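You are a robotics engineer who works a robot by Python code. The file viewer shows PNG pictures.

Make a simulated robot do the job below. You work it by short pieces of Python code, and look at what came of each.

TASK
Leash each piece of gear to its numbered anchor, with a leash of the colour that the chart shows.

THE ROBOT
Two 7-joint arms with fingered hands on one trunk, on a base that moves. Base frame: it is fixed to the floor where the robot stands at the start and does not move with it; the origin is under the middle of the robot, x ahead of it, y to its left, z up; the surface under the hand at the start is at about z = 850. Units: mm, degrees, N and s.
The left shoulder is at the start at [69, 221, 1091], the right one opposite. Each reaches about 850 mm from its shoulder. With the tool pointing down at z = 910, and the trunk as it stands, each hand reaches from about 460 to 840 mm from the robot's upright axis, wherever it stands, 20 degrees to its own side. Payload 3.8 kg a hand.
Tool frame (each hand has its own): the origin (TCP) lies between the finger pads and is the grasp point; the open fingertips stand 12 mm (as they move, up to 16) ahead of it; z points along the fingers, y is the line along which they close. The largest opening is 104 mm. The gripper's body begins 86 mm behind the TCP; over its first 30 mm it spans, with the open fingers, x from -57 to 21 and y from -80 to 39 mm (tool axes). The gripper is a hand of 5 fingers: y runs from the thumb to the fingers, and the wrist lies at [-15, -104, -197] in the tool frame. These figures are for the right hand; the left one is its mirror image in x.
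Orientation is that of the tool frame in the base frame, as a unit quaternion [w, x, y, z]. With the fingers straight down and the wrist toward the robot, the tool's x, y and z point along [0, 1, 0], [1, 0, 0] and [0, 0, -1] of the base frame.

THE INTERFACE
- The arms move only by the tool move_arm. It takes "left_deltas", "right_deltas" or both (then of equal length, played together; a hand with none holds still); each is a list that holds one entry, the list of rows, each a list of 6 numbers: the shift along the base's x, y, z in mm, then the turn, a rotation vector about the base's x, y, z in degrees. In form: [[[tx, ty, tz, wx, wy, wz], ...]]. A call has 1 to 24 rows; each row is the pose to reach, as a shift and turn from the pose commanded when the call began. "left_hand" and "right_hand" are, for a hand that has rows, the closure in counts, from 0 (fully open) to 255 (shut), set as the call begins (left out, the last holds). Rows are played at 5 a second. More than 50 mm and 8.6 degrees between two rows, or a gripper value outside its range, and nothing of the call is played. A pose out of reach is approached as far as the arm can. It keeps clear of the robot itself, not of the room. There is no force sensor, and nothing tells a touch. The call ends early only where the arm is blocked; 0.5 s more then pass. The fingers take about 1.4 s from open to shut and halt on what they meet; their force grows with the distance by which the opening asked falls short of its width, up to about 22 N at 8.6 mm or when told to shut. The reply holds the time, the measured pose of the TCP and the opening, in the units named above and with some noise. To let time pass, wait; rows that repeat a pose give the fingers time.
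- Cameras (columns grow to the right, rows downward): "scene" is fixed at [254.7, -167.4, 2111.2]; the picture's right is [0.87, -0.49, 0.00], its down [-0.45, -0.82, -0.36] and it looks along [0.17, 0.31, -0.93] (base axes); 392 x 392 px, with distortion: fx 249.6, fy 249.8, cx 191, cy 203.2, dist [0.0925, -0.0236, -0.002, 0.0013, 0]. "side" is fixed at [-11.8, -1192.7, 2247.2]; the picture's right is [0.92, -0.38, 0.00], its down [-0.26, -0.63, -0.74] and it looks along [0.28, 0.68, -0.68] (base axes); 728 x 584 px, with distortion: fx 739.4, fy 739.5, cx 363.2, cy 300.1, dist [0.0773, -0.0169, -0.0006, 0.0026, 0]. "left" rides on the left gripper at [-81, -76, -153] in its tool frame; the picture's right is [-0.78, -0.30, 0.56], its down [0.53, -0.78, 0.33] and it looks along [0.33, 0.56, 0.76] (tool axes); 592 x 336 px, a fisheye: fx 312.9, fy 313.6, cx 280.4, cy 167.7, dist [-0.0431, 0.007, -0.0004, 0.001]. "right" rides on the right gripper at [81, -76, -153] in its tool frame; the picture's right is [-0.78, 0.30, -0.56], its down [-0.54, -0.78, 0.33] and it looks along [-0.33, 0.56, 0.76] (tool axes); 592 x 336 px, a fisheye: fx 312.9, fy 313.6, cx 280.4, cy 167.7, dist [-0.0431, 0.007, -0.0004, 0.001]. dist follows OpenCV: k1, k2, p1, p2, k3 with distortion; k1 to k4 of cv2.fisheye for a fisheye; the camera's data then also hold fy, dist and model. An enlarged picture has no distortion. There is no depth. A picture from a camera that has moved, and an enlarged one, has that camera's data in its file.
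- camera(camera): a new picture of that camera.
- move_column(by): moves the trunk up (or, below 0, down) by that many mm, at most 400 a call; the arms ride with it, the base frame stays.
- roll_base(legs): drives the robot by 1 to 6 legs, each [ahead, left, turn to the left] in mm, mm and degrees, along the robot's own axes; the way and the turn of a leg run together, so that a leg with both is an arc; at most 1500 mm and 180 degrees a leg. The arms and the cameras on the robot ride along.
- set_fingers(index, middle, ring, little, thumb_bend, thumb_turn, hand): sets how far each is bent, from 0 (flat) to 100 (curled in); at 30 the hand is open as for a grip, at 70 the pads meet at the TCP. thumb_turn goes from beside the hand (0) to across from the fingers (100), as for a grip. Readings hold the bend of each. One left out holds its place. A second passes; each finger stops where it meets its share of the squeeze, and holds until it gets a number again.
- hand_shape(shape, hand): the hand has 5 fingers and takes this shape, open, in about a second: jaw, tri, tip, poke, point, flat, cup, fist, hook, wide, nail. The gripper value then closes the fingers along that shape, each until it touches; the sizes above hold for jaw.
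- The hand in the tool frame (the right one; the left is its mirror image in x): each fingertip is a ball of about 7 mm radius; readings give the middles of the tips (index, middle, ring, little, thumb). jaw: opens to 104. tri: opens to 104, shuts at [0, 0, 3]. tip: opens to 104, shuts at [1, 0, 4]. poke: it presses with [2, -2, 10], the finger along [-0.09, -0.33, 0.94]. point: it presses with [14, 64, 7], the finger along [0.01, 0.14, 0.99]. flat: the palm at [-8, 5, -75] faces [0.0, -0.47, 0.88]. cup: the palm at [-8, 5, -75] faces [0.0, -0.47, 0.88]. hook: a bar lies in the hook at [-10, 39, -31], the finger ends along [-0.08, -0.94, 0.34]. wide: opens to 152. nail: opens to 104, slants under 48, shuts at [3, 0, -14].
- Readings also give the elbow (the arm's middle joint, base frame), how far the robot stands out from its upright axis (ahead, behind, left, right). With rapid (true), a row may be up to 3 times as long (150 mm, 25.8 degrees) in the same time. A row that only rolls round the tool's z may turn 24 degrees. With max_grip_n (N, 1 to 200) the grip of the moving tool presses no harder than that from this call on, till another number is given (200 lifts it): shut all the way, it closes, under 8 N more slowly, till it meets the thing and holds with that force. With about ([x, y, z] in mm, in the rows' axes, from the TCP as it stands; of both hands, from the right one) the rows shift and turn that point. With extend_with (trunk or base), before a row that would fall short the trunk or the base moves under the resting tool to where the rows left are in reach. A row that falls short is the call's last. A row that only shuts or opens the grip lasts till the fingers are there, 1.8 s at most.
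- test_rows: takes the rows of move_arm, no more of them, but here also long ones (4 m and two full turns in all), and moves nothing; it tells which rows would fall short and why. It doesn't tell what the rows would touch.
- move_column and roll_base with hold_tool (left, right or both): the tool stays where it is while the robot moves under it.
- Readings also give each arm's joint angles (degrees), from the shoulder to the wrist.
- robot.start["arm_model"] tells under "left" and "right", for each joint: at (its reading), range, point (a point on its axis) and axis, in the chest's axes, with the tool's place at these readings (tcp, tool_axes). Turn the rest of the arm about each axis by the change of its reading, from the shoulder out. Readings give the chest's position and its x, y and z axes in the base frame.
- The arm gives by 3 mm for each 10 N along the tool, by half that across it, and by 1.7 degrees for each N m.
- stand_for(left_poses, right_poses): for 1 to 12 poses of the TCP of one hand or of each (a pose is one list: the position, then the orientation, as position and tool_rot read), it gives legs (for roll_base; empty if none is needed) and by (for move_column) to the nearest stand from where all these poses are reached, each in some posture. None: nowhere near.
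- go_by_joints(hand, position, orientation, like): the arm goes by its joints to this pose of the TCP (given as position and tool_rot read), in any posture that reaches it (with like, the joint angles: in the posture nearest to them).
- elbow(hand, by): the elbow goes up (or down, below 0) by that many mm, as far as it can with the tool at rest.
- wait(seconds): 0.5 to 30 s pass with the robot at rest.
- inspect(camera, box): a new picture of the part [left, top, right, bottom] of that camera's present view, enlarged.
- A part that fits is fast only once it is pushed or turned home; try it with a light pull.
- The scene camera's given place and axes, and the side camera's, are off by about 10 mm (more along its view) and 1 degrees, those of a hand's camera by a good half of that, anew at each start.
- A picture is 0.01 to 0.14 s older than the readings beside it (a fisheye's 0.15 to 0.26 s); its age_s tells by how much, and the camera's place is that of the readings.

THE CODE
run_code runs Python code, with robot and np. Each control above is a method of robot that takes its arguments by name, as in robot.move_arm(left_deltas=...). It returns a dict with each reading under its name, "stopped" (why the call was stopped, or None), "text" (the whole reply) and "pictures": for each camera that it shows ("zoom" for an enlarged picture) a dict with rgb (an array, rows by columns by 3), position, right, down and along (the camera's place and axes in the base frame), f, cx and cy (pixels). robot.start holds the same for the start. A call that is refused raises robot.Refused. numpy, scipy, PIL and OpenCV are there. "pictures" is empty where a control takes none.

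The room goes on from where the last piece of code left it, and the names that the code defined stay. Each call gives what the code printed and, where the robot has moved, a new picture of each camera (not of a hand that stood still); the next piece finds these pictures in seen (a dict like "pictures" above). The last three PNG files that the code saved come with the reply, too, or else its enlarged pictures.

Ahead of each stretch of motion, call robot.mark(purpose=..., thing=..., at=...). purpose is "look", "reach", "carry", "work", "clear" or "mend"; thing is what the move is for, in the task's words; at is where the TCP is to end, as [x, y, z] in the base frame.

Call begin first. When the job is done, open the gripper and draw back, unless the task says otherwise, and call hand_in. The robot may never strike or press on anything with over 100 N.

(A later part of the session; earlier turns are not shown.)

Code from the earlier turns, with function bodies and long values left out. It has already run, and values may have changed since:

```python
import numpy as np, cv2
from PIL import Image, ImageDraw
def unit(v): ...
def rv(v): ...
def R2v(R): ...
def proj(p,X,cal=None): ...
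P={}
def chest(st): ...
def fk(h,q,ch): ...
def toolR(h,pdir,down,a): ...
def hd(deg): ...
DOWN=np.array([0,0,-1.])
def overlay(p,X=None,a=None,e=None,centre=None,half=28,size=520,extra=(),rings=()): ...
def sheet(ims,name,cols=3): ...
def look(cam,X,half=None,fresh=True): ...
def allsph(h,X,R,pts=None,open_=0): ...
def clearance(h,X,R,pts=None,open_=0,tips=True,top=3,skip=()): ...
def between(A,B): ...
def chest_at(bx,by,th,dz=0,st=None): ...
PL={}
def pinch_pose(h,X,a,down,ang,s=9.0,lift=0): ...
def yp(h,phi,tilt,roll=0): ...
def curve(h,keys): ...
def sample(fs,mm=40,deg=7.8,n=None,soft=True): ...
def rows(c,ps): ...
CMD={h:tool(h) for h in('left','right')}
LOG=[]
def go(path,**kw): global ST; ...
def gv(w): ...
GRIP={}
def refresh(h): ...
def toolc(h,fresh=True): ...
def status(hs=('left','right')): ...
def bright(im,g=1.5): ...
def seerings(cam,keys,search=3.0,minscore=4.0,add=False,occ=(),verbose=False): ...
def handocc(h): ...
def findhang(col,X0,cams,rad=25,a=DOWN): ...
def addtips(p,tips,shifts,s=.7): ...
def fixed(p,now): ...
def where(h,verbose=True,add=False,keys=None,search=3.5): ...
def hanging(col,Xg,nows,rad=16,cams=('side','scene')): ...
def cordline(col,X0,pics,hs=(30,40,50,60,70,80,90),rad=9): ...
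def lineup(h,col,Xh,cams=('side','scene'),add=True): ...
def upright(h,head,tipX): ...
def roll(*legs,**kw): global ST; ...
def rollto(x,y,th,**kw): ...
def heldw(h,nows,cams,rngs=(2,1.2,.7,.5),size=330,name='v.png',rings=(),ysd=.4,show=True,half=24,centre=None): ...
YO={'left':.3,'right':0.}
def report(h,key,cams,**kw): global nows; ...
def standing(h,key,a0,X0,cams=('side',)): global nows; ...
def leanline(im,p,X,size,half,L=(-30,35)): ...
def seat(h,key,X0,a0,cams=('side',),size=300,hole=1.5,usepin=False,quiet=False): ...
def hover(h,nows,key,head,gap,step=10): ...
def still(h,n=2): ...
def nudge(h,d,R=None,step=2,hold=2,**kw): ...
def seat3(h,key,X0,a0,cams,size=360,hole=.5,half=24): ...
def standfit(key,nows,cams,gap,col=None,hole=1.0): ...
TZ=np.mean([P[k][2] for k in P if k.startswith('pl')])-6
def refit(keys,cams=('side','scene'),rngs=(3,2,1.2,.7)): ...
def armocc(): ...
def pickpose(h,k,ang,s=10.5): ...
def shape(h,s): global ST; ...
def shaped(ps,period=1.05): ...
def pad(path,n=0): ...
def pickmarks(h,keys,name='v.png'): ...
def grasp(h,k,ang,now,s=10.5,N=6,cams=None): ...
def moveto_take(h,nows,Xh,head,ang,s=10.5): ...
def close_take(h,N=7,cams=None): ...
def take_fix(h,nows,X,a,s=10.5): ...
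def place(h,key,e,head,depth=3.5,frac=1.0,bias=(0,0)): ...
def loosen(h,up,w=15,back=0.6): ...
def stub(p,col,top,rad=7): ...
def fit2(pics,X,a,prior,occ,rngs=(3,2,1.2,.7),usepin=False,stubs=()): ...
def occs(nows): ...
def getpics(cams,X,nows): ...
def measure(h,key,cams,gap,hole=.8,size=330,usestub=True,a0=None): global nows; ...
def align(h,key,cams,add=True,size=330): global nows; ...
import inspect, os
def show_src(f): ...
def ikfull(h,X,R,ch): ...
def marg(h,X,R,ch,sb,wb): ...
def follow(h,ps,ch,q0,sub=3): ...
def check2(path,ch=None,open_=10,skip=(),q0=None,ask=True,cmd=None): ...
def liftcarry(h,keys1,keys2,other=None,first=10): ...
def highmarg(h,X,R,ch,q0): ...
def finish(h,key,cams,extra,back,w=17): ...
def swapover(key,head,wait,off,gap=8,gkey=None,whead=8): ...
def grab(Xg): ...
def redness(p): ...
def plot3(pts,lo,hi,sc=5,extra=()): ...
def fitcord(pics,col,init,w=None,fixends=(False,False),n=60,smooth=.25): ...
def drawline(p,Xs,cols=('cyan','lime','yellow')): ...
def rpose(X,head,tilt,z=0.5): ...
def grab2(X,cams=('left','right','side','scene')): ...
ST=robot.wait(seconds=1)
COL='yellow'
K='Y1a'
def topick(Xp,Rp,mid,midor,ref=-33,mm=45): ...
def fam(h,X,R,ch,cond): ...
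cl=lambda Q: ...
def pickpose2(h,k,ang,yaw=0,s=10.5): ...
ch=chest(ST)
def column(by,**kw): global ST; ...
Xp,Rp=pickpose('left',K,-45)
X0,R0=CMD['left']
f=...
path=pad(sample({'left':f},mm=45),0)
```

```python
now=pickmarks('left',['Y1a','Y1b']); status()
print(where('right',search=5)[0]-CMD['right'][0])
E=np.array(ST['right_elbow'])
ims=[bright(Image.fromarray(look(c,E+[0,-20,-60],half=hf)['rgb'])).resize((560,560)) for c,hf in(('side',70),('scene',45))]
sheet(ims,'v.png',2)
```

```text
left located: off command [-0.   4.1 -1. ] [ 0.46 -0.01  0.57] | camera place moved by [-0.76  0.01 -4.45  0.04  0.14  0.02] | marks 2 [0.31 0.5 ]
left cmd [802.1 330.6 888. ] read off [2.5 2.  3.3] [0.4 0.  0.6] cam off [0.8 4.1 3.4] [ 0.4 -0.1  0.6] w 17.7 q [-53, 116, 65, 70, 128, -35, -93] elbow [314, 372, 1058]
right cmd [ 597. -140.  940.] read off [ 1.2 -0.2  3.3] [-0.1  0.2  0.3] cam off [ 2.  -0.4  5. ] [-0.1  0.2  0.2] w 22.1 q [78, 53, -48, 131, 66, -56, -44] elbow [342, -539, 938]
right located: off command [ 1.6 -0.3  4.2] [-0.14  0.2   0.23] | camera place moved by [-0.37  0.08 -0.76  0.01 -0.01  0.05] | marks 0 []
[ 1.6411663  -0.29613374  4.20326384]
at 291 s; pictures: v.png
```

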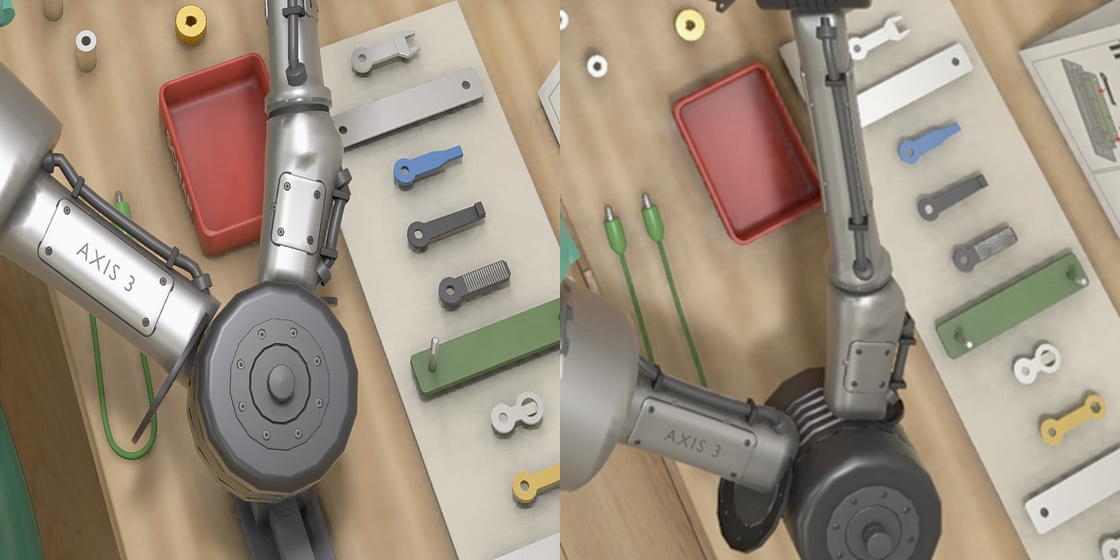

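```python
robot.mark(purpose='clear',thing='right elbow away from the parts on the bench',at=CMD['right'][0].tolist())
ST=robot.elbow(hand='right',by=110); LOG.append(ST['text']); print(ST['stopped']); status()
now=pickmarks('left',['Y1a','Y1b'],'v1.png')
print(pickpose('left',K,-45)[0]-now[0])
print(os.listdir('pics')[:5],list(robot.start['pictures']))
p0=dict(robot.start['pictures']['side'],cam='side'); p1_=refresh('side')
u,v=proj(p1_,np.array([340,-590,865.])); print(u,v)
ims=[Image.fromarray(p['rgb'][int(v)-45:int(v)+25,int(u)-45:int(u)+45]).resize((450,350),Image.BICUBIC) for p in(p0,p1_)]
p0=dict(robot.start['pictures']['scene'],cam='scene'); p1_=refresh('scene'); u,v=proj(p1_,np.array([340,-590,865.])); print(u,v)
ims+=[Image.fromarray(p['rgb'][int(v)-40:int(v)+20,int(u)-35:int(u)+35]).resize((450,350),Image.BICUBIC) for p in(p0,p1_)]
sheet(ims,'v.png',2)
```

```text
None
left cmd [802.1 330.6 888. ] read off [1.8 0.4 0.7] [0.4 0.1 0.5] cam off [ 1.4  4.  -0.2] [0.4 0.  0.5] w 17.7 q [-53, 116, 65, 70, 128, -35, -93] elbow [314, 369, 1057]
right cmd [ 597. -140.  940.] read off [ 1.3 -1.5  3.2] [-0.3  0.1  0.1] cam off [ 2.3 -1.4  1.7] [-0.1  0.2  0. ] w 22.1 q [116, 61, -88, 132, 70, -37, -33] elbow [324, -564, 1041]
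left located: off command [ 1.3  3.9 -0.8] [0.46 0.09 0.48] | camera place moved by [-0.05 -0.11 -0.66  0.02  0.05  0.03] | marks 2 [0.1  0.17]
[  0.16188353  -2.37489738 -27.19039355]
['1530_scene.json', '669_zoom.json', '1844_zoom.png', '011_zoom.png', '1131_zoom.json'] ['scene', 'right', 'left', 'side']
409.2669409443986 585.2417133819897
260.1152110833775 388.57553445024195
at 292 s; pictures: scene, side, v1.png, v.png
```

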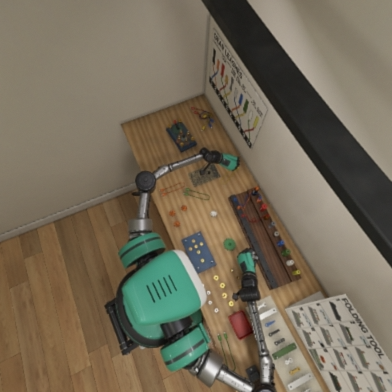

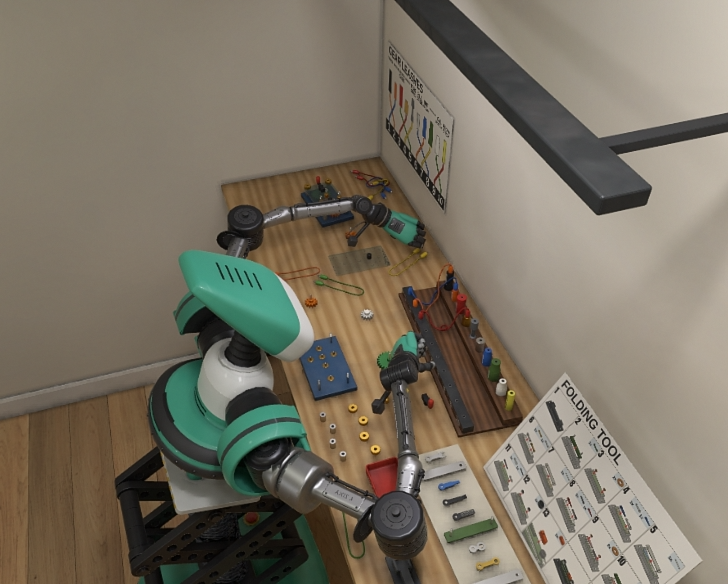

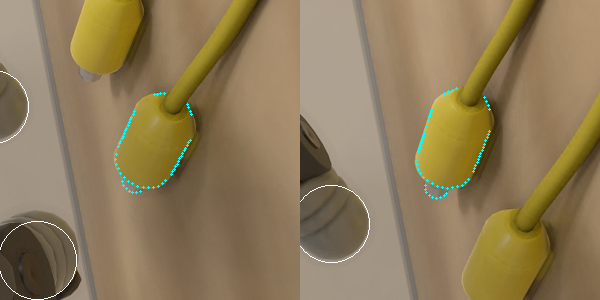

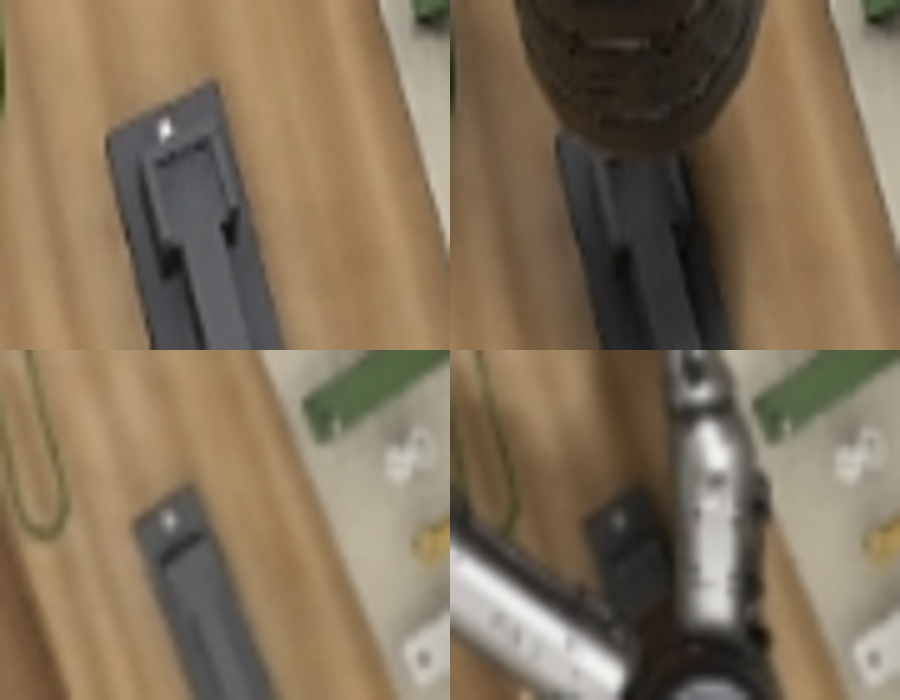

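```python
robot.mark(purpose='reach',thing='yellow leash',at=Xp.tolist())
X,a=grasp('left',K,-45,now,N=4); status(['left'])
ch=chest(ST)
Xpre,Rpre=pinch_pose('right',np.array([632.,-25,962])-58*hd(8),DOWN,hd(8),54,s=10.5)
X0,R0=CMD['left']
p1,p2=liftcarry('left',[(0,X0,R0,-157),(.45,X0+[-8,-3,130],(-150,-42)),(1,np.array([745.,305,1185]),(-125,-25))],
   [(.45,np.array([655.,190,1218]),(-85,15)),(1,np.array([618.,-15,1215]),(-50,45))],
   [(0,*CMD['right'],None),(1,Xpre,Rpre)])
```

```text
[[-0.3, 10.1, 4.8], [0.4, -13.1, 2.8]] 4.1
left plug: face [ 6.85  0.65 15.12] s 12.7 axis at [-2.3  1.1  6.4] angle -46.1 skew -2.2 | n [24] rms 0.82 sd [0.82 0.24 0.26] bias [0.09]
left cmd [802.2 328.3 860.2] read off [2.  1.3 2.3] [ 0.1 -0.1  0.4] cam off [0.3 3.8 0.7] [ 0.3 -0.1  0.4] w 4.1 q [-55, 117, 63, 70, 134, -32, -98] elbow [317, 370, 1053]
11 21
left 32 rows; margin 3 at 10 err 0.0 step 14 end q [-13, 138, 78, 102, 92, -78, 116] elbow [289.0, 296.0, 1218.0] clear ((22.0, 'table', 'thumbIP'), 0) body 20
right 32 rows; margin 12 at 0 err 0.0 step 6 end q [119, 39, -85, 127, 59, -49, -12] elbow [401.0, -483.0, 1070.0] clear ((69.2, 'crank', 'thumbIP'), 0) body 92
between arms ((148.5, 'thumbtip', 'palm'), 31)
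robot: every row is in reach
at 295 s; pictures: scene, left, side, v.png
```

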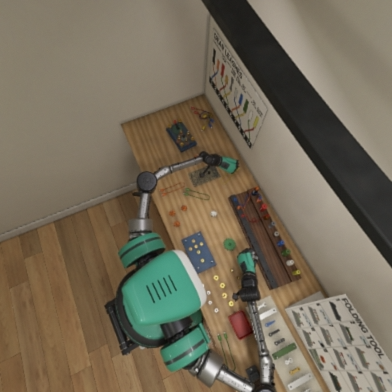

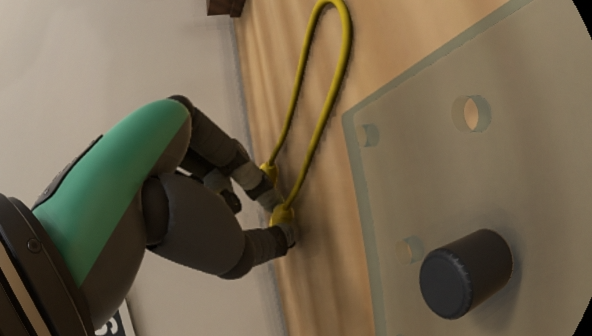

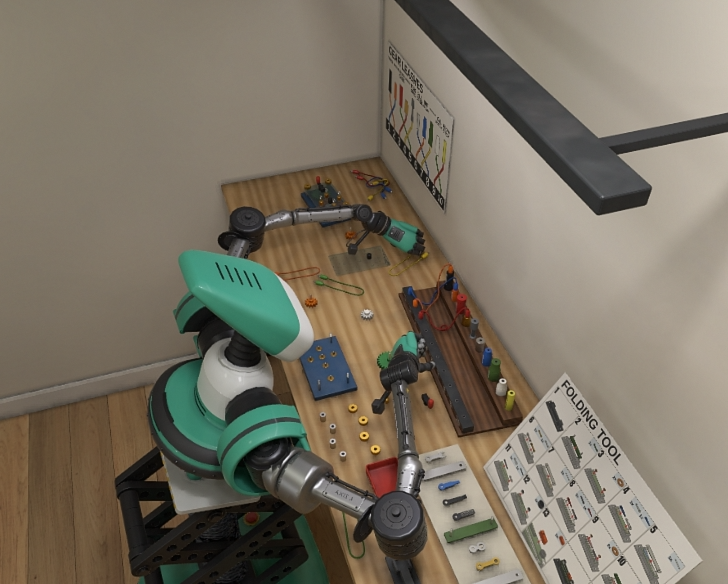

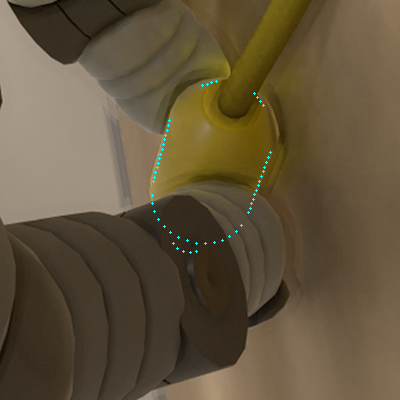

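```python
HO=np.array([640.,5,1212])
Xpre,Rpre=pinch_pose('right',HO+[14,-9,-253]-58*hd(8),DOWN,hd(8),54,s=10.5)
for top,o in(([780.,305,1165],(-150,-45)),([760.,300,1170],(-150,-45)),([770.,300,1165],(-160,-48))):
    p1,p2=liftcarry('left',[(0,X0,R0,-157),(.45,X0+[-5,-3,130],(-155,-45)),(1,np.array(top),o)],
       [(.2,np.array([705.,275,1200]),(-135,-30)),(.55,np.array([645.,185,1216]),(-88,12)),(1,HO,(-50,45))],
       [(0,*CMD['right'],None),(1,Xpre,Rpre)])
```

```text
10 25
left 35 rows; margin 8 at 19 err 0.0 step 13 end q [-11, 137, 73, 100, 93, -74, 113] elbow [284.0, 300.0, 1218.0] clear ((22.3, 'table', 'thumbIP'), 0) body 44
right 35 rows; margin 12 at 0 err 0.0 step 7 end q [118, 34, -86, 121, 58, -48, -13] elbow [415.0, -462.0, 1069.0] clear ((68.1, 'green shaft', 'indexm'), 30) body 112
between arms ((148.4, 'thumbtip', 'palm'), 34)
robot: every row is in reach
10 25
left 35 rows; margin 8 at 19 err 0.0 step 13 end q [-11, 137, 72, 100, 93, -74, 113] elbow [283.0, 300.0, 1219.0] clear ((22.6, 'table', 'thumbIP'), 0) body 44
right 35 rows; margin 12 at 0 err 0.0 step 7 end q [118, 34, -86, 121, 58, -48, -13] elbow [415.0, -462.0, 1069.0] clear ((68.1, 'green shaft', 'indexm'), 30) body 112
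between arms ((148.4, 'thumbtip', 'palm'), 34)
robot: every row is in reach
10 26
left 36 rows; margin 8 at 20 err 0.0 step 13 end q [-11, 137, 72, 100, 93, -74, 113] elbow [283.0, 300.0, 1219.0] clear ((22.4, 'table', 'thumbIP'), 0) body 44
right 36 rows; margin 12 at 0 err 0.0 step 7 end q [118, 34, -86, 121, 58, -48, -13] elbow [415.0, -462.0, 1069.0] clear ((68.1, 'green shaft', 'indexm'), 31) body 112
between arms ((148.4, 'thumbtip', 'palm'), 35)
robot: every row is in reach
at 295 s; pictures: scene, side
```

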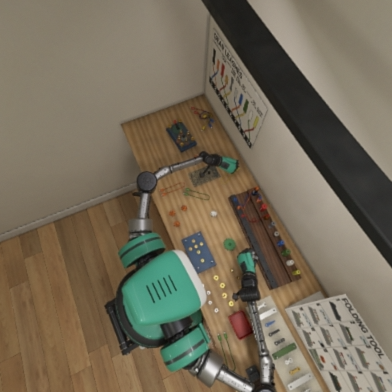

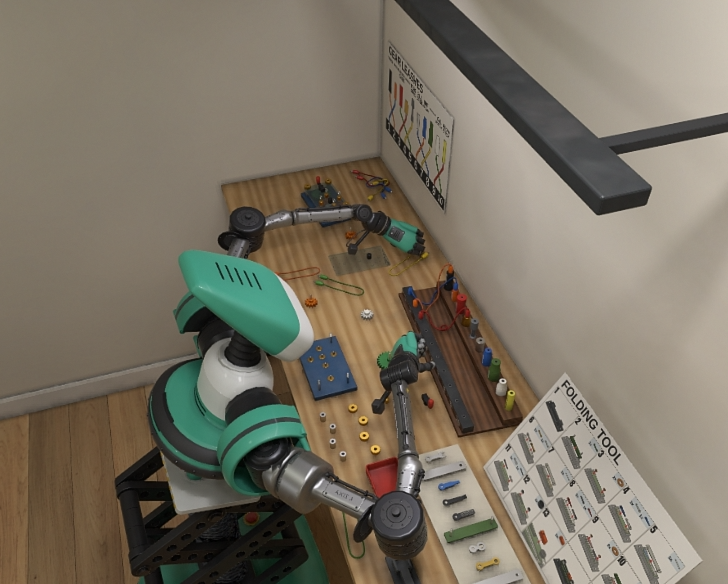

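```python
robot.mark(purpose='carry',thing='yellow leash',at=HO.tolist())
X0,R0=CMD['left']
go({'left':[(X0+[0,0,z],R0) for z in(-1.8,-3.0,-3.0,0,8,16,22,22,22)]})
print(ST['left_fingertips'][::4],ST['left_grip_width'])
def delta(h):
    x,a=GRIP[h]; m=np.array([0,0,3.3]); c=x-a*np.dot(x-m,a)-m; f=unit(np.array([0,0,1.])-a[2]*a); return round(float(c@f),1)
X,a=heldw('left',{'left':toolc('left')},['left'],rngs=(3,2,1.2,.7),size=400); print('delta',delta('left'))
```

```text
[[-0.5, 10.4, 3.9], [0.4, -13.1, 2.8]] 5.3
left plug: face [ 7.05  0.52 15.66] s 13.5 axis at [-2.8  1.1  6.5] angle -47.2 skew -2.7 | n [31] rms 0.75 sd [0.82 0.35 0.32] bias [0.1]
delta 4.3
at 297 s; pictures: scene, left, side, v.png
```

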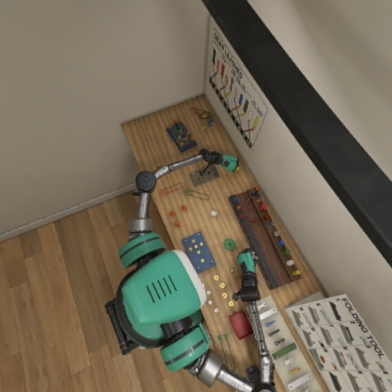

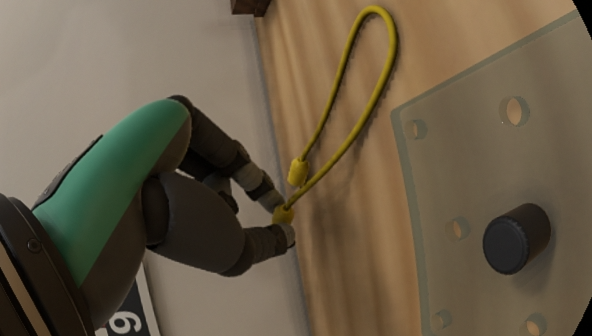

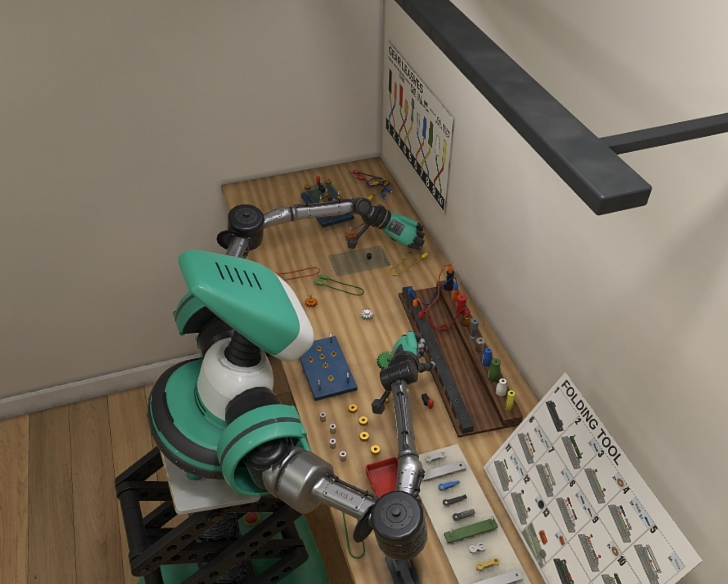

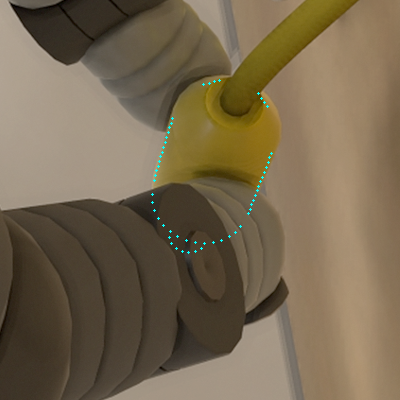

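```python
X0,R0=CMD['left']
p1,p2=liftcarry('left',[(0,X0,R0,-157),(.45,X0+[-2,-5,120],(-155,-45)),(1,np.array([790.,305,1162]),(-150,-45))],
       [(.2,np.array([710.,278,1200]),(-135,-30)),(.55,np.array([645.,185,1216]),(-88,12)),(1,HO,(-50,45))],
       [(0,*CMD['right'],None),(1,Xpre,Rpre)],first=14)
ok=go(p1,max_grip_n=3)
print(ST['left_fingertips'][::4],ST['left_grip_width'])
if ok: ok=go(p2,right_hand=gv(26))
ST=robot.wait(seconds=1.5); status()
nows={h:where(h,search=5,verbose=True) for h in('right','left')}
X,a=heldw('left',nows,['left','side','scene'],rngs=(3,2,1.2,.7),size=300,name='v1.png',ysd=1); print('delta',delta('left'),ST['left_fingertips'][::4])
Xh,ah,pics=hanging(COL,HO+[14,-9,-253],nows,rad=22)
sheet([bright(overlay(p,Xh,ah,half=40,size=300)) for p in pics],'v.png',4)
```

```text
10 25
left 35 rows; margin 8 at 19 err 0.0 step 13 end q [-12, 137, 74, 100, 93, -74, 113] elbow [286.0, 301.0, 1216.0] clear ((43.5, 'table', 'thumbIP'), 0) body 44
right 35 rows; margin 12 at 0 err 0.0 step 7 end q [118, 34, -86, 121, 58, -48, -13] elbow [415.0, -462.0, 1069.0] clear ((68.1, 'green shaft', 'indexm'), 30) body 112
between arms ((148.4, 'thumbtip', 'palm'), 34)
robot: every row is in reach
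[[-0.5, 10.4, 3.9], [0.4, -13.1, 2.8]] 5.3
left cmd [ 640.    5. 1212.] read off [2.2 1.5 2. ] [-0.   0.4 -0.6] cam off [2.9 3.1 1.4] [-0.   0.5 -0.7] w 5.6 q [-1, 140, 60, 99, 102, -66, 110] elbow [258, 289, 1240]
right cmd [593.9 -12.4 971.4] read off [ 0.9 -0.6  2.6] [-0.2  0.2  0.2] cam off [1.2 1.  2.4] [-0.2  0.4 -0. ] w 22.9 q [118, 34, -85, 121, 59, -48, -14] elbow [416, -461, 1067]
right located: off command [1.2 0.9 2.2] [-0.17  0.36  0.04] | camera place moved by [ 0.01 -0.07 -0.14  0.03 -0.01  0.06] | marks 4 [0.03 0.03 0.05 0.03]
left located: off command [2.1 2.6 1.6] [-0.02  0.55 -0.6 ] | camera place moved by [-0.79 -0.46  0.17 -0.01  0.06  0.08] | marks 8 [0.05 0.04 0.05 0.12 0.01 0.02 0.   0.09]
left plug: face [ 5.92  0.24 14.25] s 11.8 axis at [-2.7  0.3  6.2] angle -46.8 skew -0.1 | n [28, 34, 27] rms 0.64 sd [0.1  0.07 0.09] bias [ 0.11 -0.06 -0.09]
delta 3.9 [[-0.5, 10.4, 3.9], [0.4, -13.2, 2.8]]
hanging [649.9  -8.6 959.7] [ 0.002  0.006 -1.   ] score 0.66 ['side', 'scene', 'right', 'left'] [57, 43, 10, 43] 0.37 [0.04 0.04 0.07 0.09 0.09]
at 307 s; pictures: scene, right, left, side, v1.png, v.png
```

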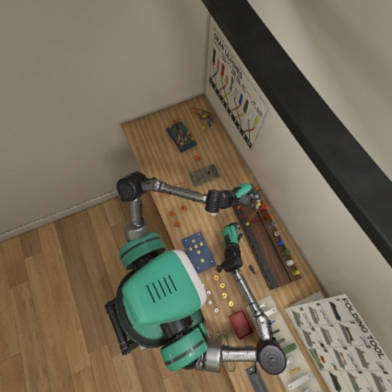

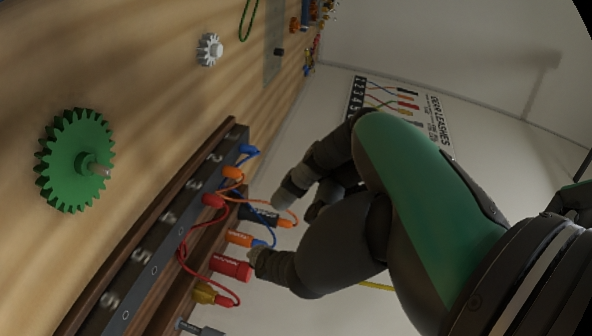

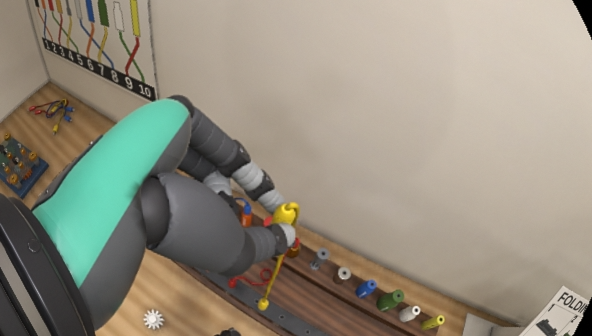

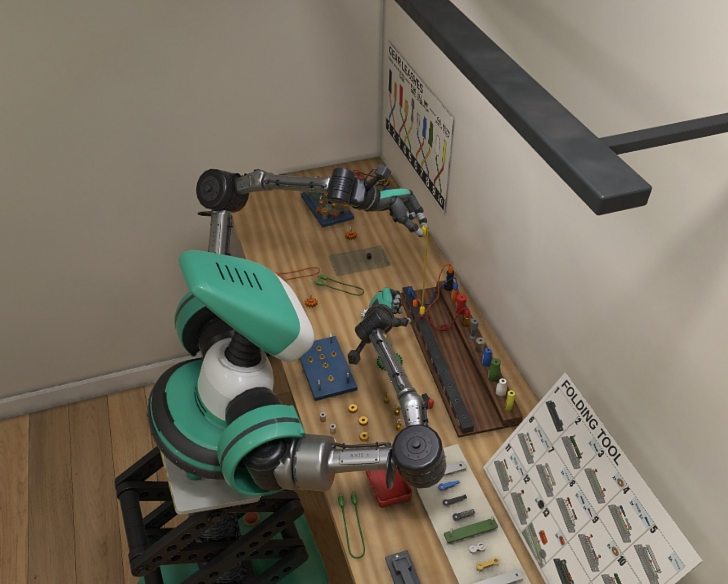

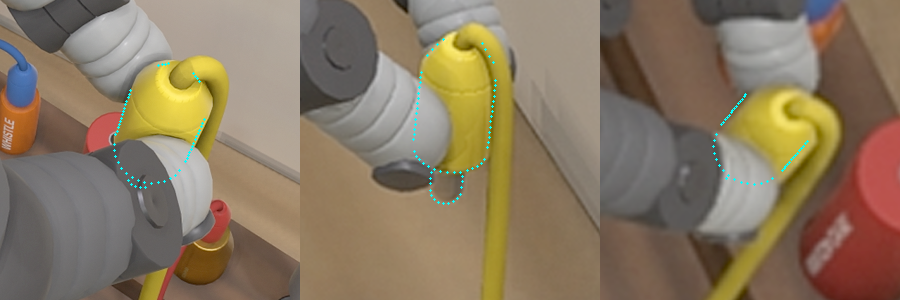

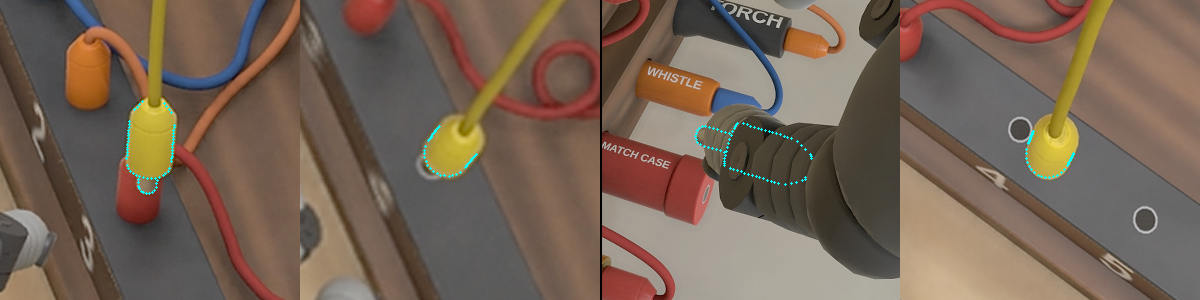

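```python
def take(h,Xh,head,ang,N=7,deep=.8):
    global nows
    robot.mark(purpose='reach',thing='free plug of the '+COL+' leash',at=(Xh+[0,0,12]).tolist())
    moveto_take(h,nows,Xh+hd(head)*deep,head,ang)
    X,a,nows=lineup(h,COL,Xh)
    T,R=nows[h]; d=(X+hd(head)*deep-10.5*a)-(R@[0,YO[h],3.3]+T); print('shift',d.round(1))
    if np.linalg.norm(d)>5 or np.linalg.norm(a[:2])>.03: print('look first'); return X,a,False
    if abs(d@hd(head))>.9 or abs(d@hd(head+90))>2 or abs(d[2])>1.5: nudge(h,d,hold=0,step=2.5); s=10.5
    else: s=10.5-d[2]
    GRIP[h]=(np.array([0,YO[h],3.3])+s*(a@R),a@R)
    close_take(h,N); print('delta',delta(h)); return X,a,True
X,a,ok=take('right',Xh,8,54)
```

```text
cord [650.9  -4.6 959.7] [-0.002 -0.    -1.   ] {'side': 6, 'left': 4} 0.27
right located: off command [ 0.7 -0.2  2.7] [-0.01  0.47 -0.04] | camera place moved by [-0.78  1.15  0.37  0.02 -0.07 -0.04] | marks 4 [0.03 0.04 0.05 0.21]
s 11.0 axis off the pinch (tool) [-0.8  6.4  1.1] (base) [ 0.5  6.5 -0. ] [76] 0.72
shift [ 1.5  5.1 -0.5]
look first
at 309 s; pictures: scene, right, side, v.png
```

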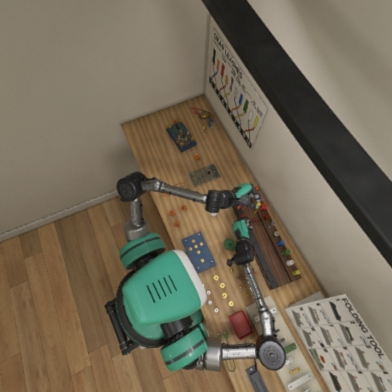

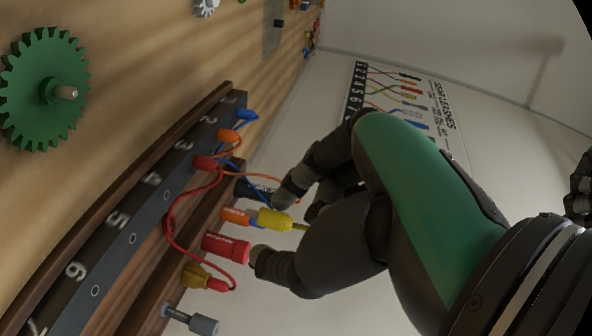

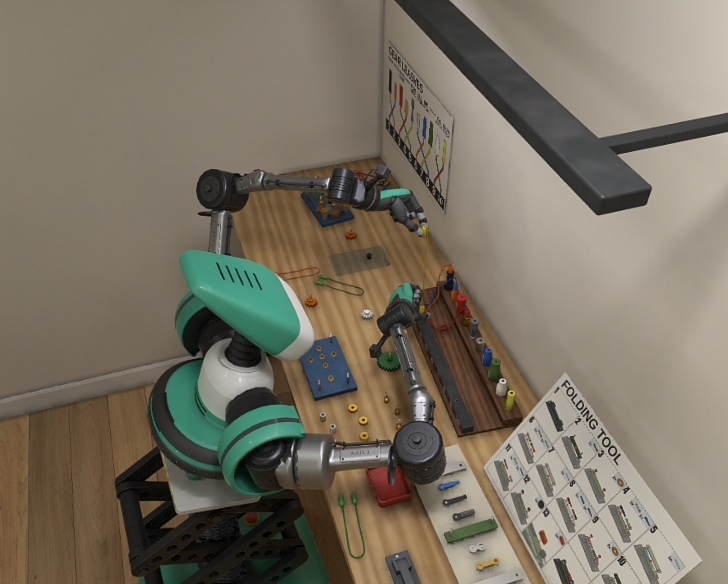

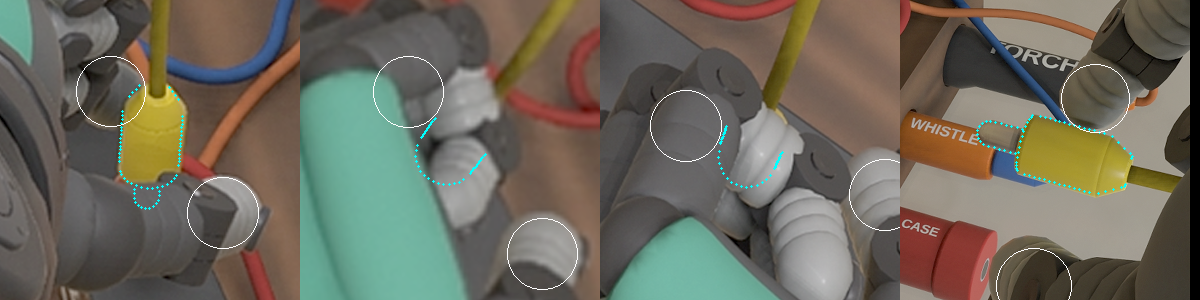

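```python
T,R=nows['right']; nudge('right',np.array([1.4,3.8,-.5]),hold=0,step=2.5)
GRIP['right']=(np.array([0,YO['right'],3.3])+10.5*(a@R),a@R)
close_take('right',7); print('delta',delta('right'))
HEAD=-5; ch=chest(ST)
for hd_ in(-12,-5,2):
    Xt,Rt=upright('right',hd_,P['G5']+[0,0,-3]); print(hd_,clearance('right',Xt,Rt,open_=6,tips=True,top=3,skip=('G5',)))
open('lib22.py','a').write('''
def togear(key,head,off,lwait,gap=8):
    Xt,Rt=upright('right',head,P[key]+[0,0,gap]); Xc=Xt-np.array(off); X0=CMD['right'][0]; L0=CMD['left'][0]; lwait=np.array(lwait,float)
    mid=np.array([Xc[0]-45,Xc[1]+(X0[1]-Xc[1])*.1,max(985,Xc[2]+35)])
    fr=curve('right',[(0,*CMD['right'],None),(.55,mid,Rt),(.82,Xc+[-6,0,max(18,(mid[2]-Xc[2])*.62)],Rt),(1,Xc,Rt)])
    fl=curve('left',[(0,*CMD['left'],None),(.35,L0+(lwait-L0)*[.55,.37,.3],(-49,45)),(1,lwait,(-46,45))])
    path=pad(sample({'right':fr,'left':fl},mm=24),2); check2(path,open_=0,skip=(key,))
    print([round(np.linalg.norm(a[0]-b[0])) for a,b in zip(path['left'],path['right'])]); return path
''')
exec(open('lib22.py').read())
path=togear('G5',HEAD,[1.5,.3,2],[716,84,1058])
```

```text
[[1.2, 6.6, 3.6], [-0.3, -11.9, 2.6]] 6.3
right plug: face [9.34 1.06 8.33] s 10.1 axis at [1.2 1.4 2.4] angle 53.8 skew -2.2 | n [64] rms 0.97 sd [0.54 0.34 0.13] bias [0.23]
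delta -1.4
-12 [(24.6, 'pG4', 'indexDIP'), (37.4, 'G6', 'thumbtip'), (41.9, 'G4', 'indextip')]
-5 [(25.9, 'pG4', 'indexDIP'), (37.4, 'G6', 'thumbtip'), (41.8, 'G4', 'indextip')]
2 [(27.5, 'pG4', 'indextip'), (37.7, 'G6', 'thumbtip'), (41.8, 'G4', 'indextip')]
right 12 rows; margin 35 at 0 err 0.0 step 4 end q [115, 28, -88, 90, 60, -40, -23] elbow [432.0, -431.0, 1054.0] clear ((39.4, 'pG4', 'indexm'), 9) body 159
left 12 rows; margin 8 at 0 err 0.0 step 4 end q [-21, 126, 58, 109, 74, -58, 120] elbow [296.0, 343.0, 1158.0] clear ((126.2, 'back wall', 'indexPIP'), 9) body 52
between arms ((73.1, 'thumbtip', 'litMCP'), 4)
robot: every row is in reach
[233, 214, 199, 188, 181, 177, 179, 180, 183, 185, 185, 185]
at 312 s; pictures: scene, right, side, v1.png
```

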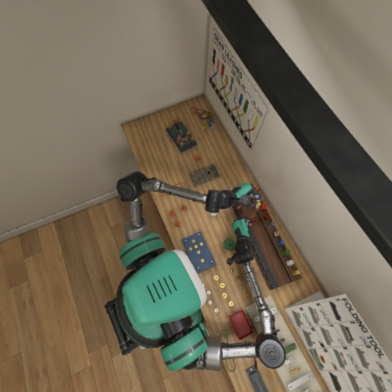

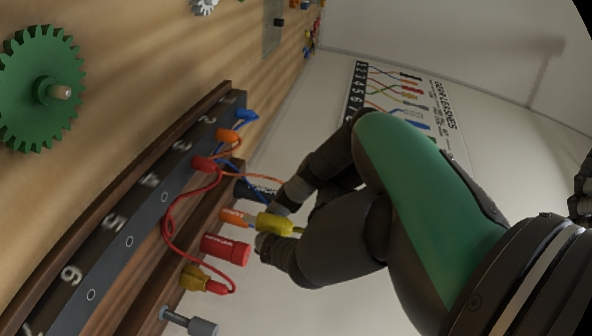

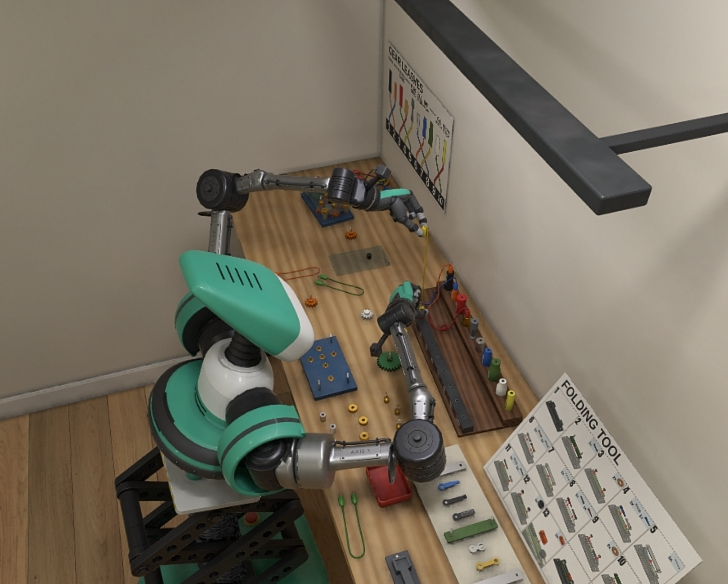

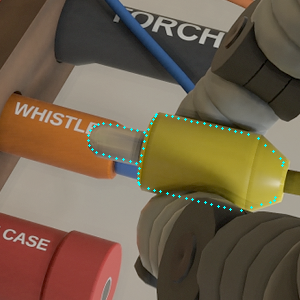

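```python
print('left',ST['left_fingertips'][::4],ST['left_grip_width'])
robot.mark(purpose='carry',thing='yellow leash plug to the fire steel',at=path['right'][-1][0].tolist())
go(path,max_grip_n=3); status()
e=align('right','G5',['right','side'])
print('left',ST['left_fingertips'][::4],ST['left_grip_width'])
```

```text
left [[-0.5, 10.4, 3.9], [0.4, -13.2, 2.8]] 5.6
left cmd [ 716.   84. 1058.] read off [3.2 0.7 1.4] [-0.3  0.4 -0.6] cam off [2.6 2.2 1. ] [-0.1  0.6 -0.5] w 0.0 q [-10, 131, 45, 108, 81, -51, 120] elbow [282, 326, 1187]
right cmd [770.1 -63.9 961.6] read off [ 2.7 -0.4  2.2] [-0.1  0.3  0. ] cam off [ 3.5 -0.6  1. ] [0.1 0.4 0. ] w 0.1 q [116, 28, -89, 90, 62, -40, -24] elbow [434, -432, 1053]
right located: off command [3.  0.3 1.5] [0.01 0.38 0.04] | camera place moved by [-0.44  0.88  0.53 -0.08 -0.02  0.01] | marks 6 [0.05 0.02 0.02 0.05 0.03 0.02]
right plug s 7.7 axis at [1.2 1.7 2. ] angle 53.0 skew -5.3 [17, 7] 0.85 [2.12, -0.01] | tip-socket [ 1.22 -0.67 10.15] [ 0.002 -0.057]
left [[-1.9, 4.0, 4.0], [0.6, -7.6, 3.0]] 0.0
at 318 s; pictures: scene, right, left, side, v.png
```

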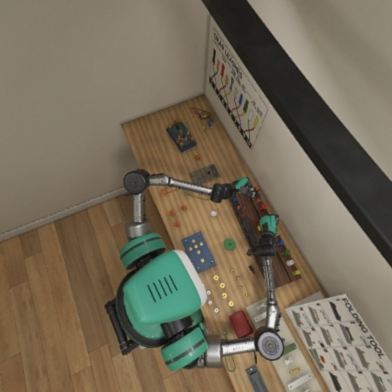

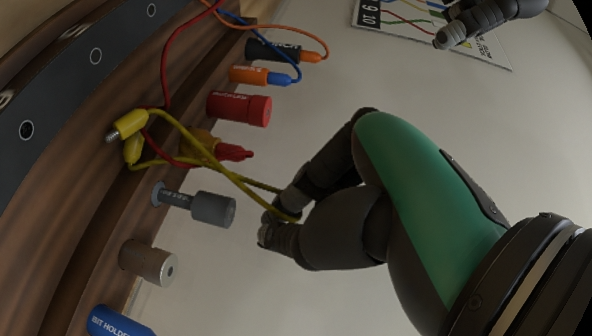

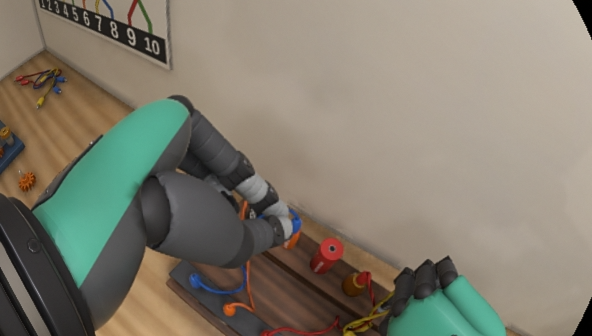

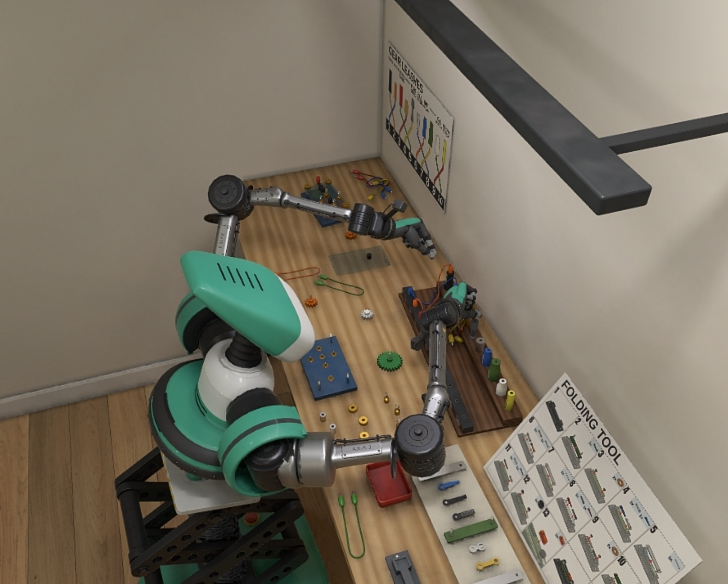

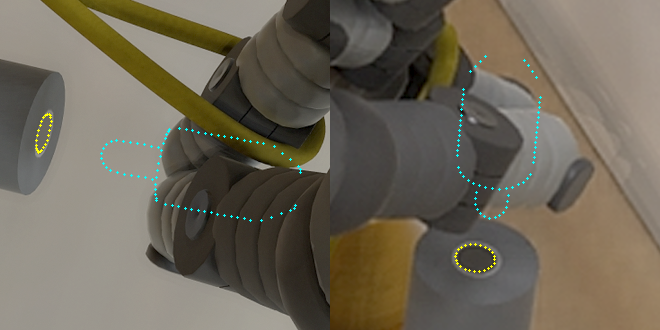

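```python
nows={h:where(h,search=4,verbose=False) for h in('left','right')}
T=nows['right'][0]
pics=[fixed(look('left',T+[-25,20,-50],half=70),nows['left']),fixed(look('right',T+[-15,15,-45],half=115),nows['right']),look('side',T+[-25,15,-45],half=48),look('scene',T+[-25,15,-45],half=33)]
sheet([drawline(p,[]) for p in pics],'v.png',2); print(ST['right_fingertips'],T)
```

```text
[[2.6, 4.0, 4.1], [-8.5, -3.6, -53.5], [-25.4, -6.4, -60.8], [-35.9, -6.5, -65.8], [-0.5, -6.6, 3.9]] [773.09641335 -63.62828728 963.1753801 ]
at 324 s; pictures: v.png
```

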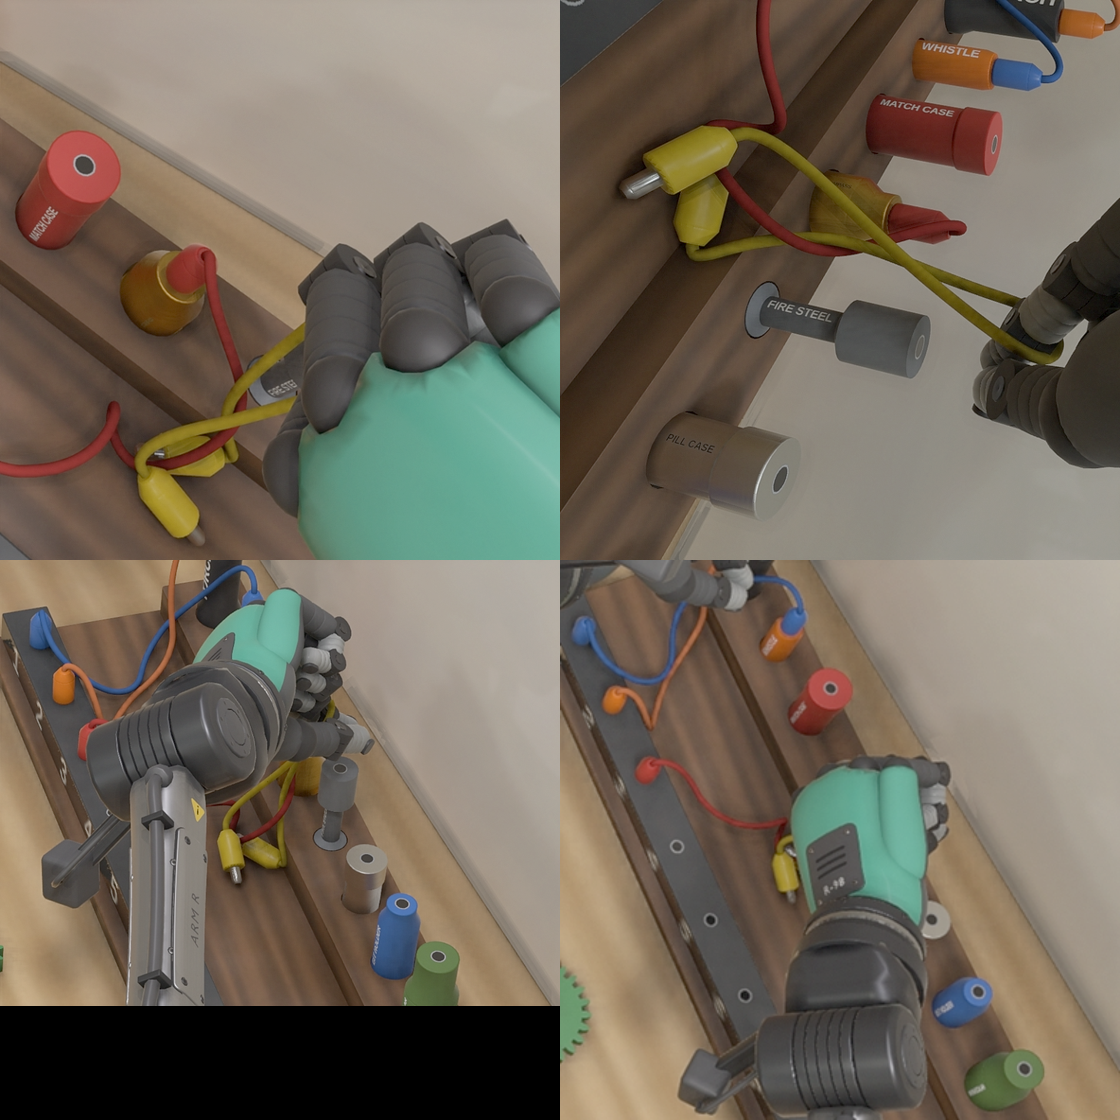

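```python
ch=chest(ST); qL=ST['left_joint angles']; qR=ST['right_joint angles']
Tr=np.array([680.,-30,1100])
for rh in(-5,15,35):
  for tilt in(54,):
    R=toolR('right',DOWN,hd(rh),tilt); fing=Tr+R@[3,17,-8]; face=fing+[0,0,-150]; out=[]
    for lh in(-35,-50,-65,-80):
        XL,RL=pinch_pose('left',face,DOWN,hd(lh),-45,s=10.5)
        out.append((between(allsph('left',XL,RL,None,12),allsph('right',Tr,R,None,-14)),highmarg('left',XL,RL,ch,qL)[0]))
    print(rh,tilt,fing.round(0),out,highmarg('right',Tr,R,ch,qR))
```

```text
-5 54 [ 673.  -12. 1102.] [((-17.5, 'cam', 'palm'), 11), ((-14.4, 'cam', 'palm'), 18), ((-2.9, 'cam', 'palm'), 23), ((11.0, 'cam', 'indexMCP'), 26)] (46, [121, 23, -70, 96, 67, -64, -25])
15 54 [ 668.  -16. 1102.] [((-8.4, 'cam', 'palm'), 11), ((1.3, 'cam', 'palm'), 18), ((13.9, 'cam', 'indexMCP'), 22), ((26.1, 'cam', 'indexMCP'), 26)] (51, [119, 28, -69, 92, 91, -55, -55])
35 54 [ 664.  -21. 1102.] [((6.3, 'cam', 'palm'), 10), ((17.5, 'cam', 'indexMCP'), 18), ((31.0, 'cam', 'indexMCP'), 21), ((44.2, 'cam', 'MCPs'), 26)] (48, [115, 25, -64, 80, 113, -61, -87])
at 324 s; pictures: none, as the robot has not moved
```

```python
X0,R0=CMD['right']; Rr=toolR('right',DOWN,hd(32),54)
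fr=curve('right',[(0,X0,R0),(.25,X0+[-22,6,32],R0),(.6,np.array([732.,-55,1075]),toolR('right',DOWN,hd(8),54)),(1,np.array([685.,-35,1108]),Rr)])
pr=shaped([CMD['right']]+sample({'right':fr},mm=17,deg=4)['right'],period=.75)
XL,RL=pinch_pose('left',np.array([668.,-24,955])-hd(-62)*70,DOWN,hd(-62),-45,s=10.5)
fl=curve('left',[(0,*CMD['left'],None),(.5,np.array([680.,92,1010]),(-54,45)),(1,XL,RL)])
pl=sample({'left':fl},mm=16,deg=4)['left']
path=pad({'right':pr,'left':pl},2); check2(path,open_=6,skip=('G5',))
robot.mark(purpose='mend',thing='dropped yellow leash',at=[685,-35,1108])
go(path,left_hand=gv(27),max_grip_n=7); ST=robot.wait(seconds=1.5); status()
nows={h:where(h,search=5,verbose=False) for h in('left','right')}
T=nows['right'][0]; C=T+[-12,12,-100]
pics=[fixed(look('left',C,half=90),nows['left']),fixed(look('right',C,half=115),nows['right']),look('side',C,half=48),look('scene',C,half=33)]
sheet([drawline(p,[]) for p in pics],'v.png',2); print(ST['right_fingertips'][::4],T)
```

```text
right 21 rows; margin 47 at 8 err 0.0 step 7 end q [118, 26, -66, 80, 113, -60, -85] elbow [432.0, -426.0, 1074.0] clear ((40.6, 'pG4', 'indexm'), 0) body 170
left 21 rows; margin 14 at 10 err 0.0 step 3 end q [-11, 117, 40, 130, 65, -44, 123] elbow [259.0, 372.0, 1138.0] clear ((70.7, 'pA2', 'ringPIP'), 10) body 142
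between arms ((92.0, 'thumbtip', 'indexMCP'), 3)
robot: every row is in reach
left cmd [634.   39.9 967.8] read off [0.9 3.1 2.1] [-0.1  0.3 -0.4] cam off [0.6 4.8 3. ] [ 0.2  0.3 -0.4] w 25.2 q [-13, 116, 41, 129, 65, -43, 121] elbow [260, 374, 1139]
right cmd [ 685.  -35. 1108.] read off [ 1.9 -1.   2.3] [-0.1  0.  -0.1] cam off [1.9 0.6 2.8] [-0.   0.2 -0.2] w 0.1 q [117, 26, -66, 80, 113, -60, -85] elbow [430, -426, 1080]
[[1.7, 1.8, 2.4], [-1.5, -6.9, 3.9]] [ 687.31324167  -34.50706686 1110.14616062]
at 332 s; pictures: scene, right, left, side, v.png
```

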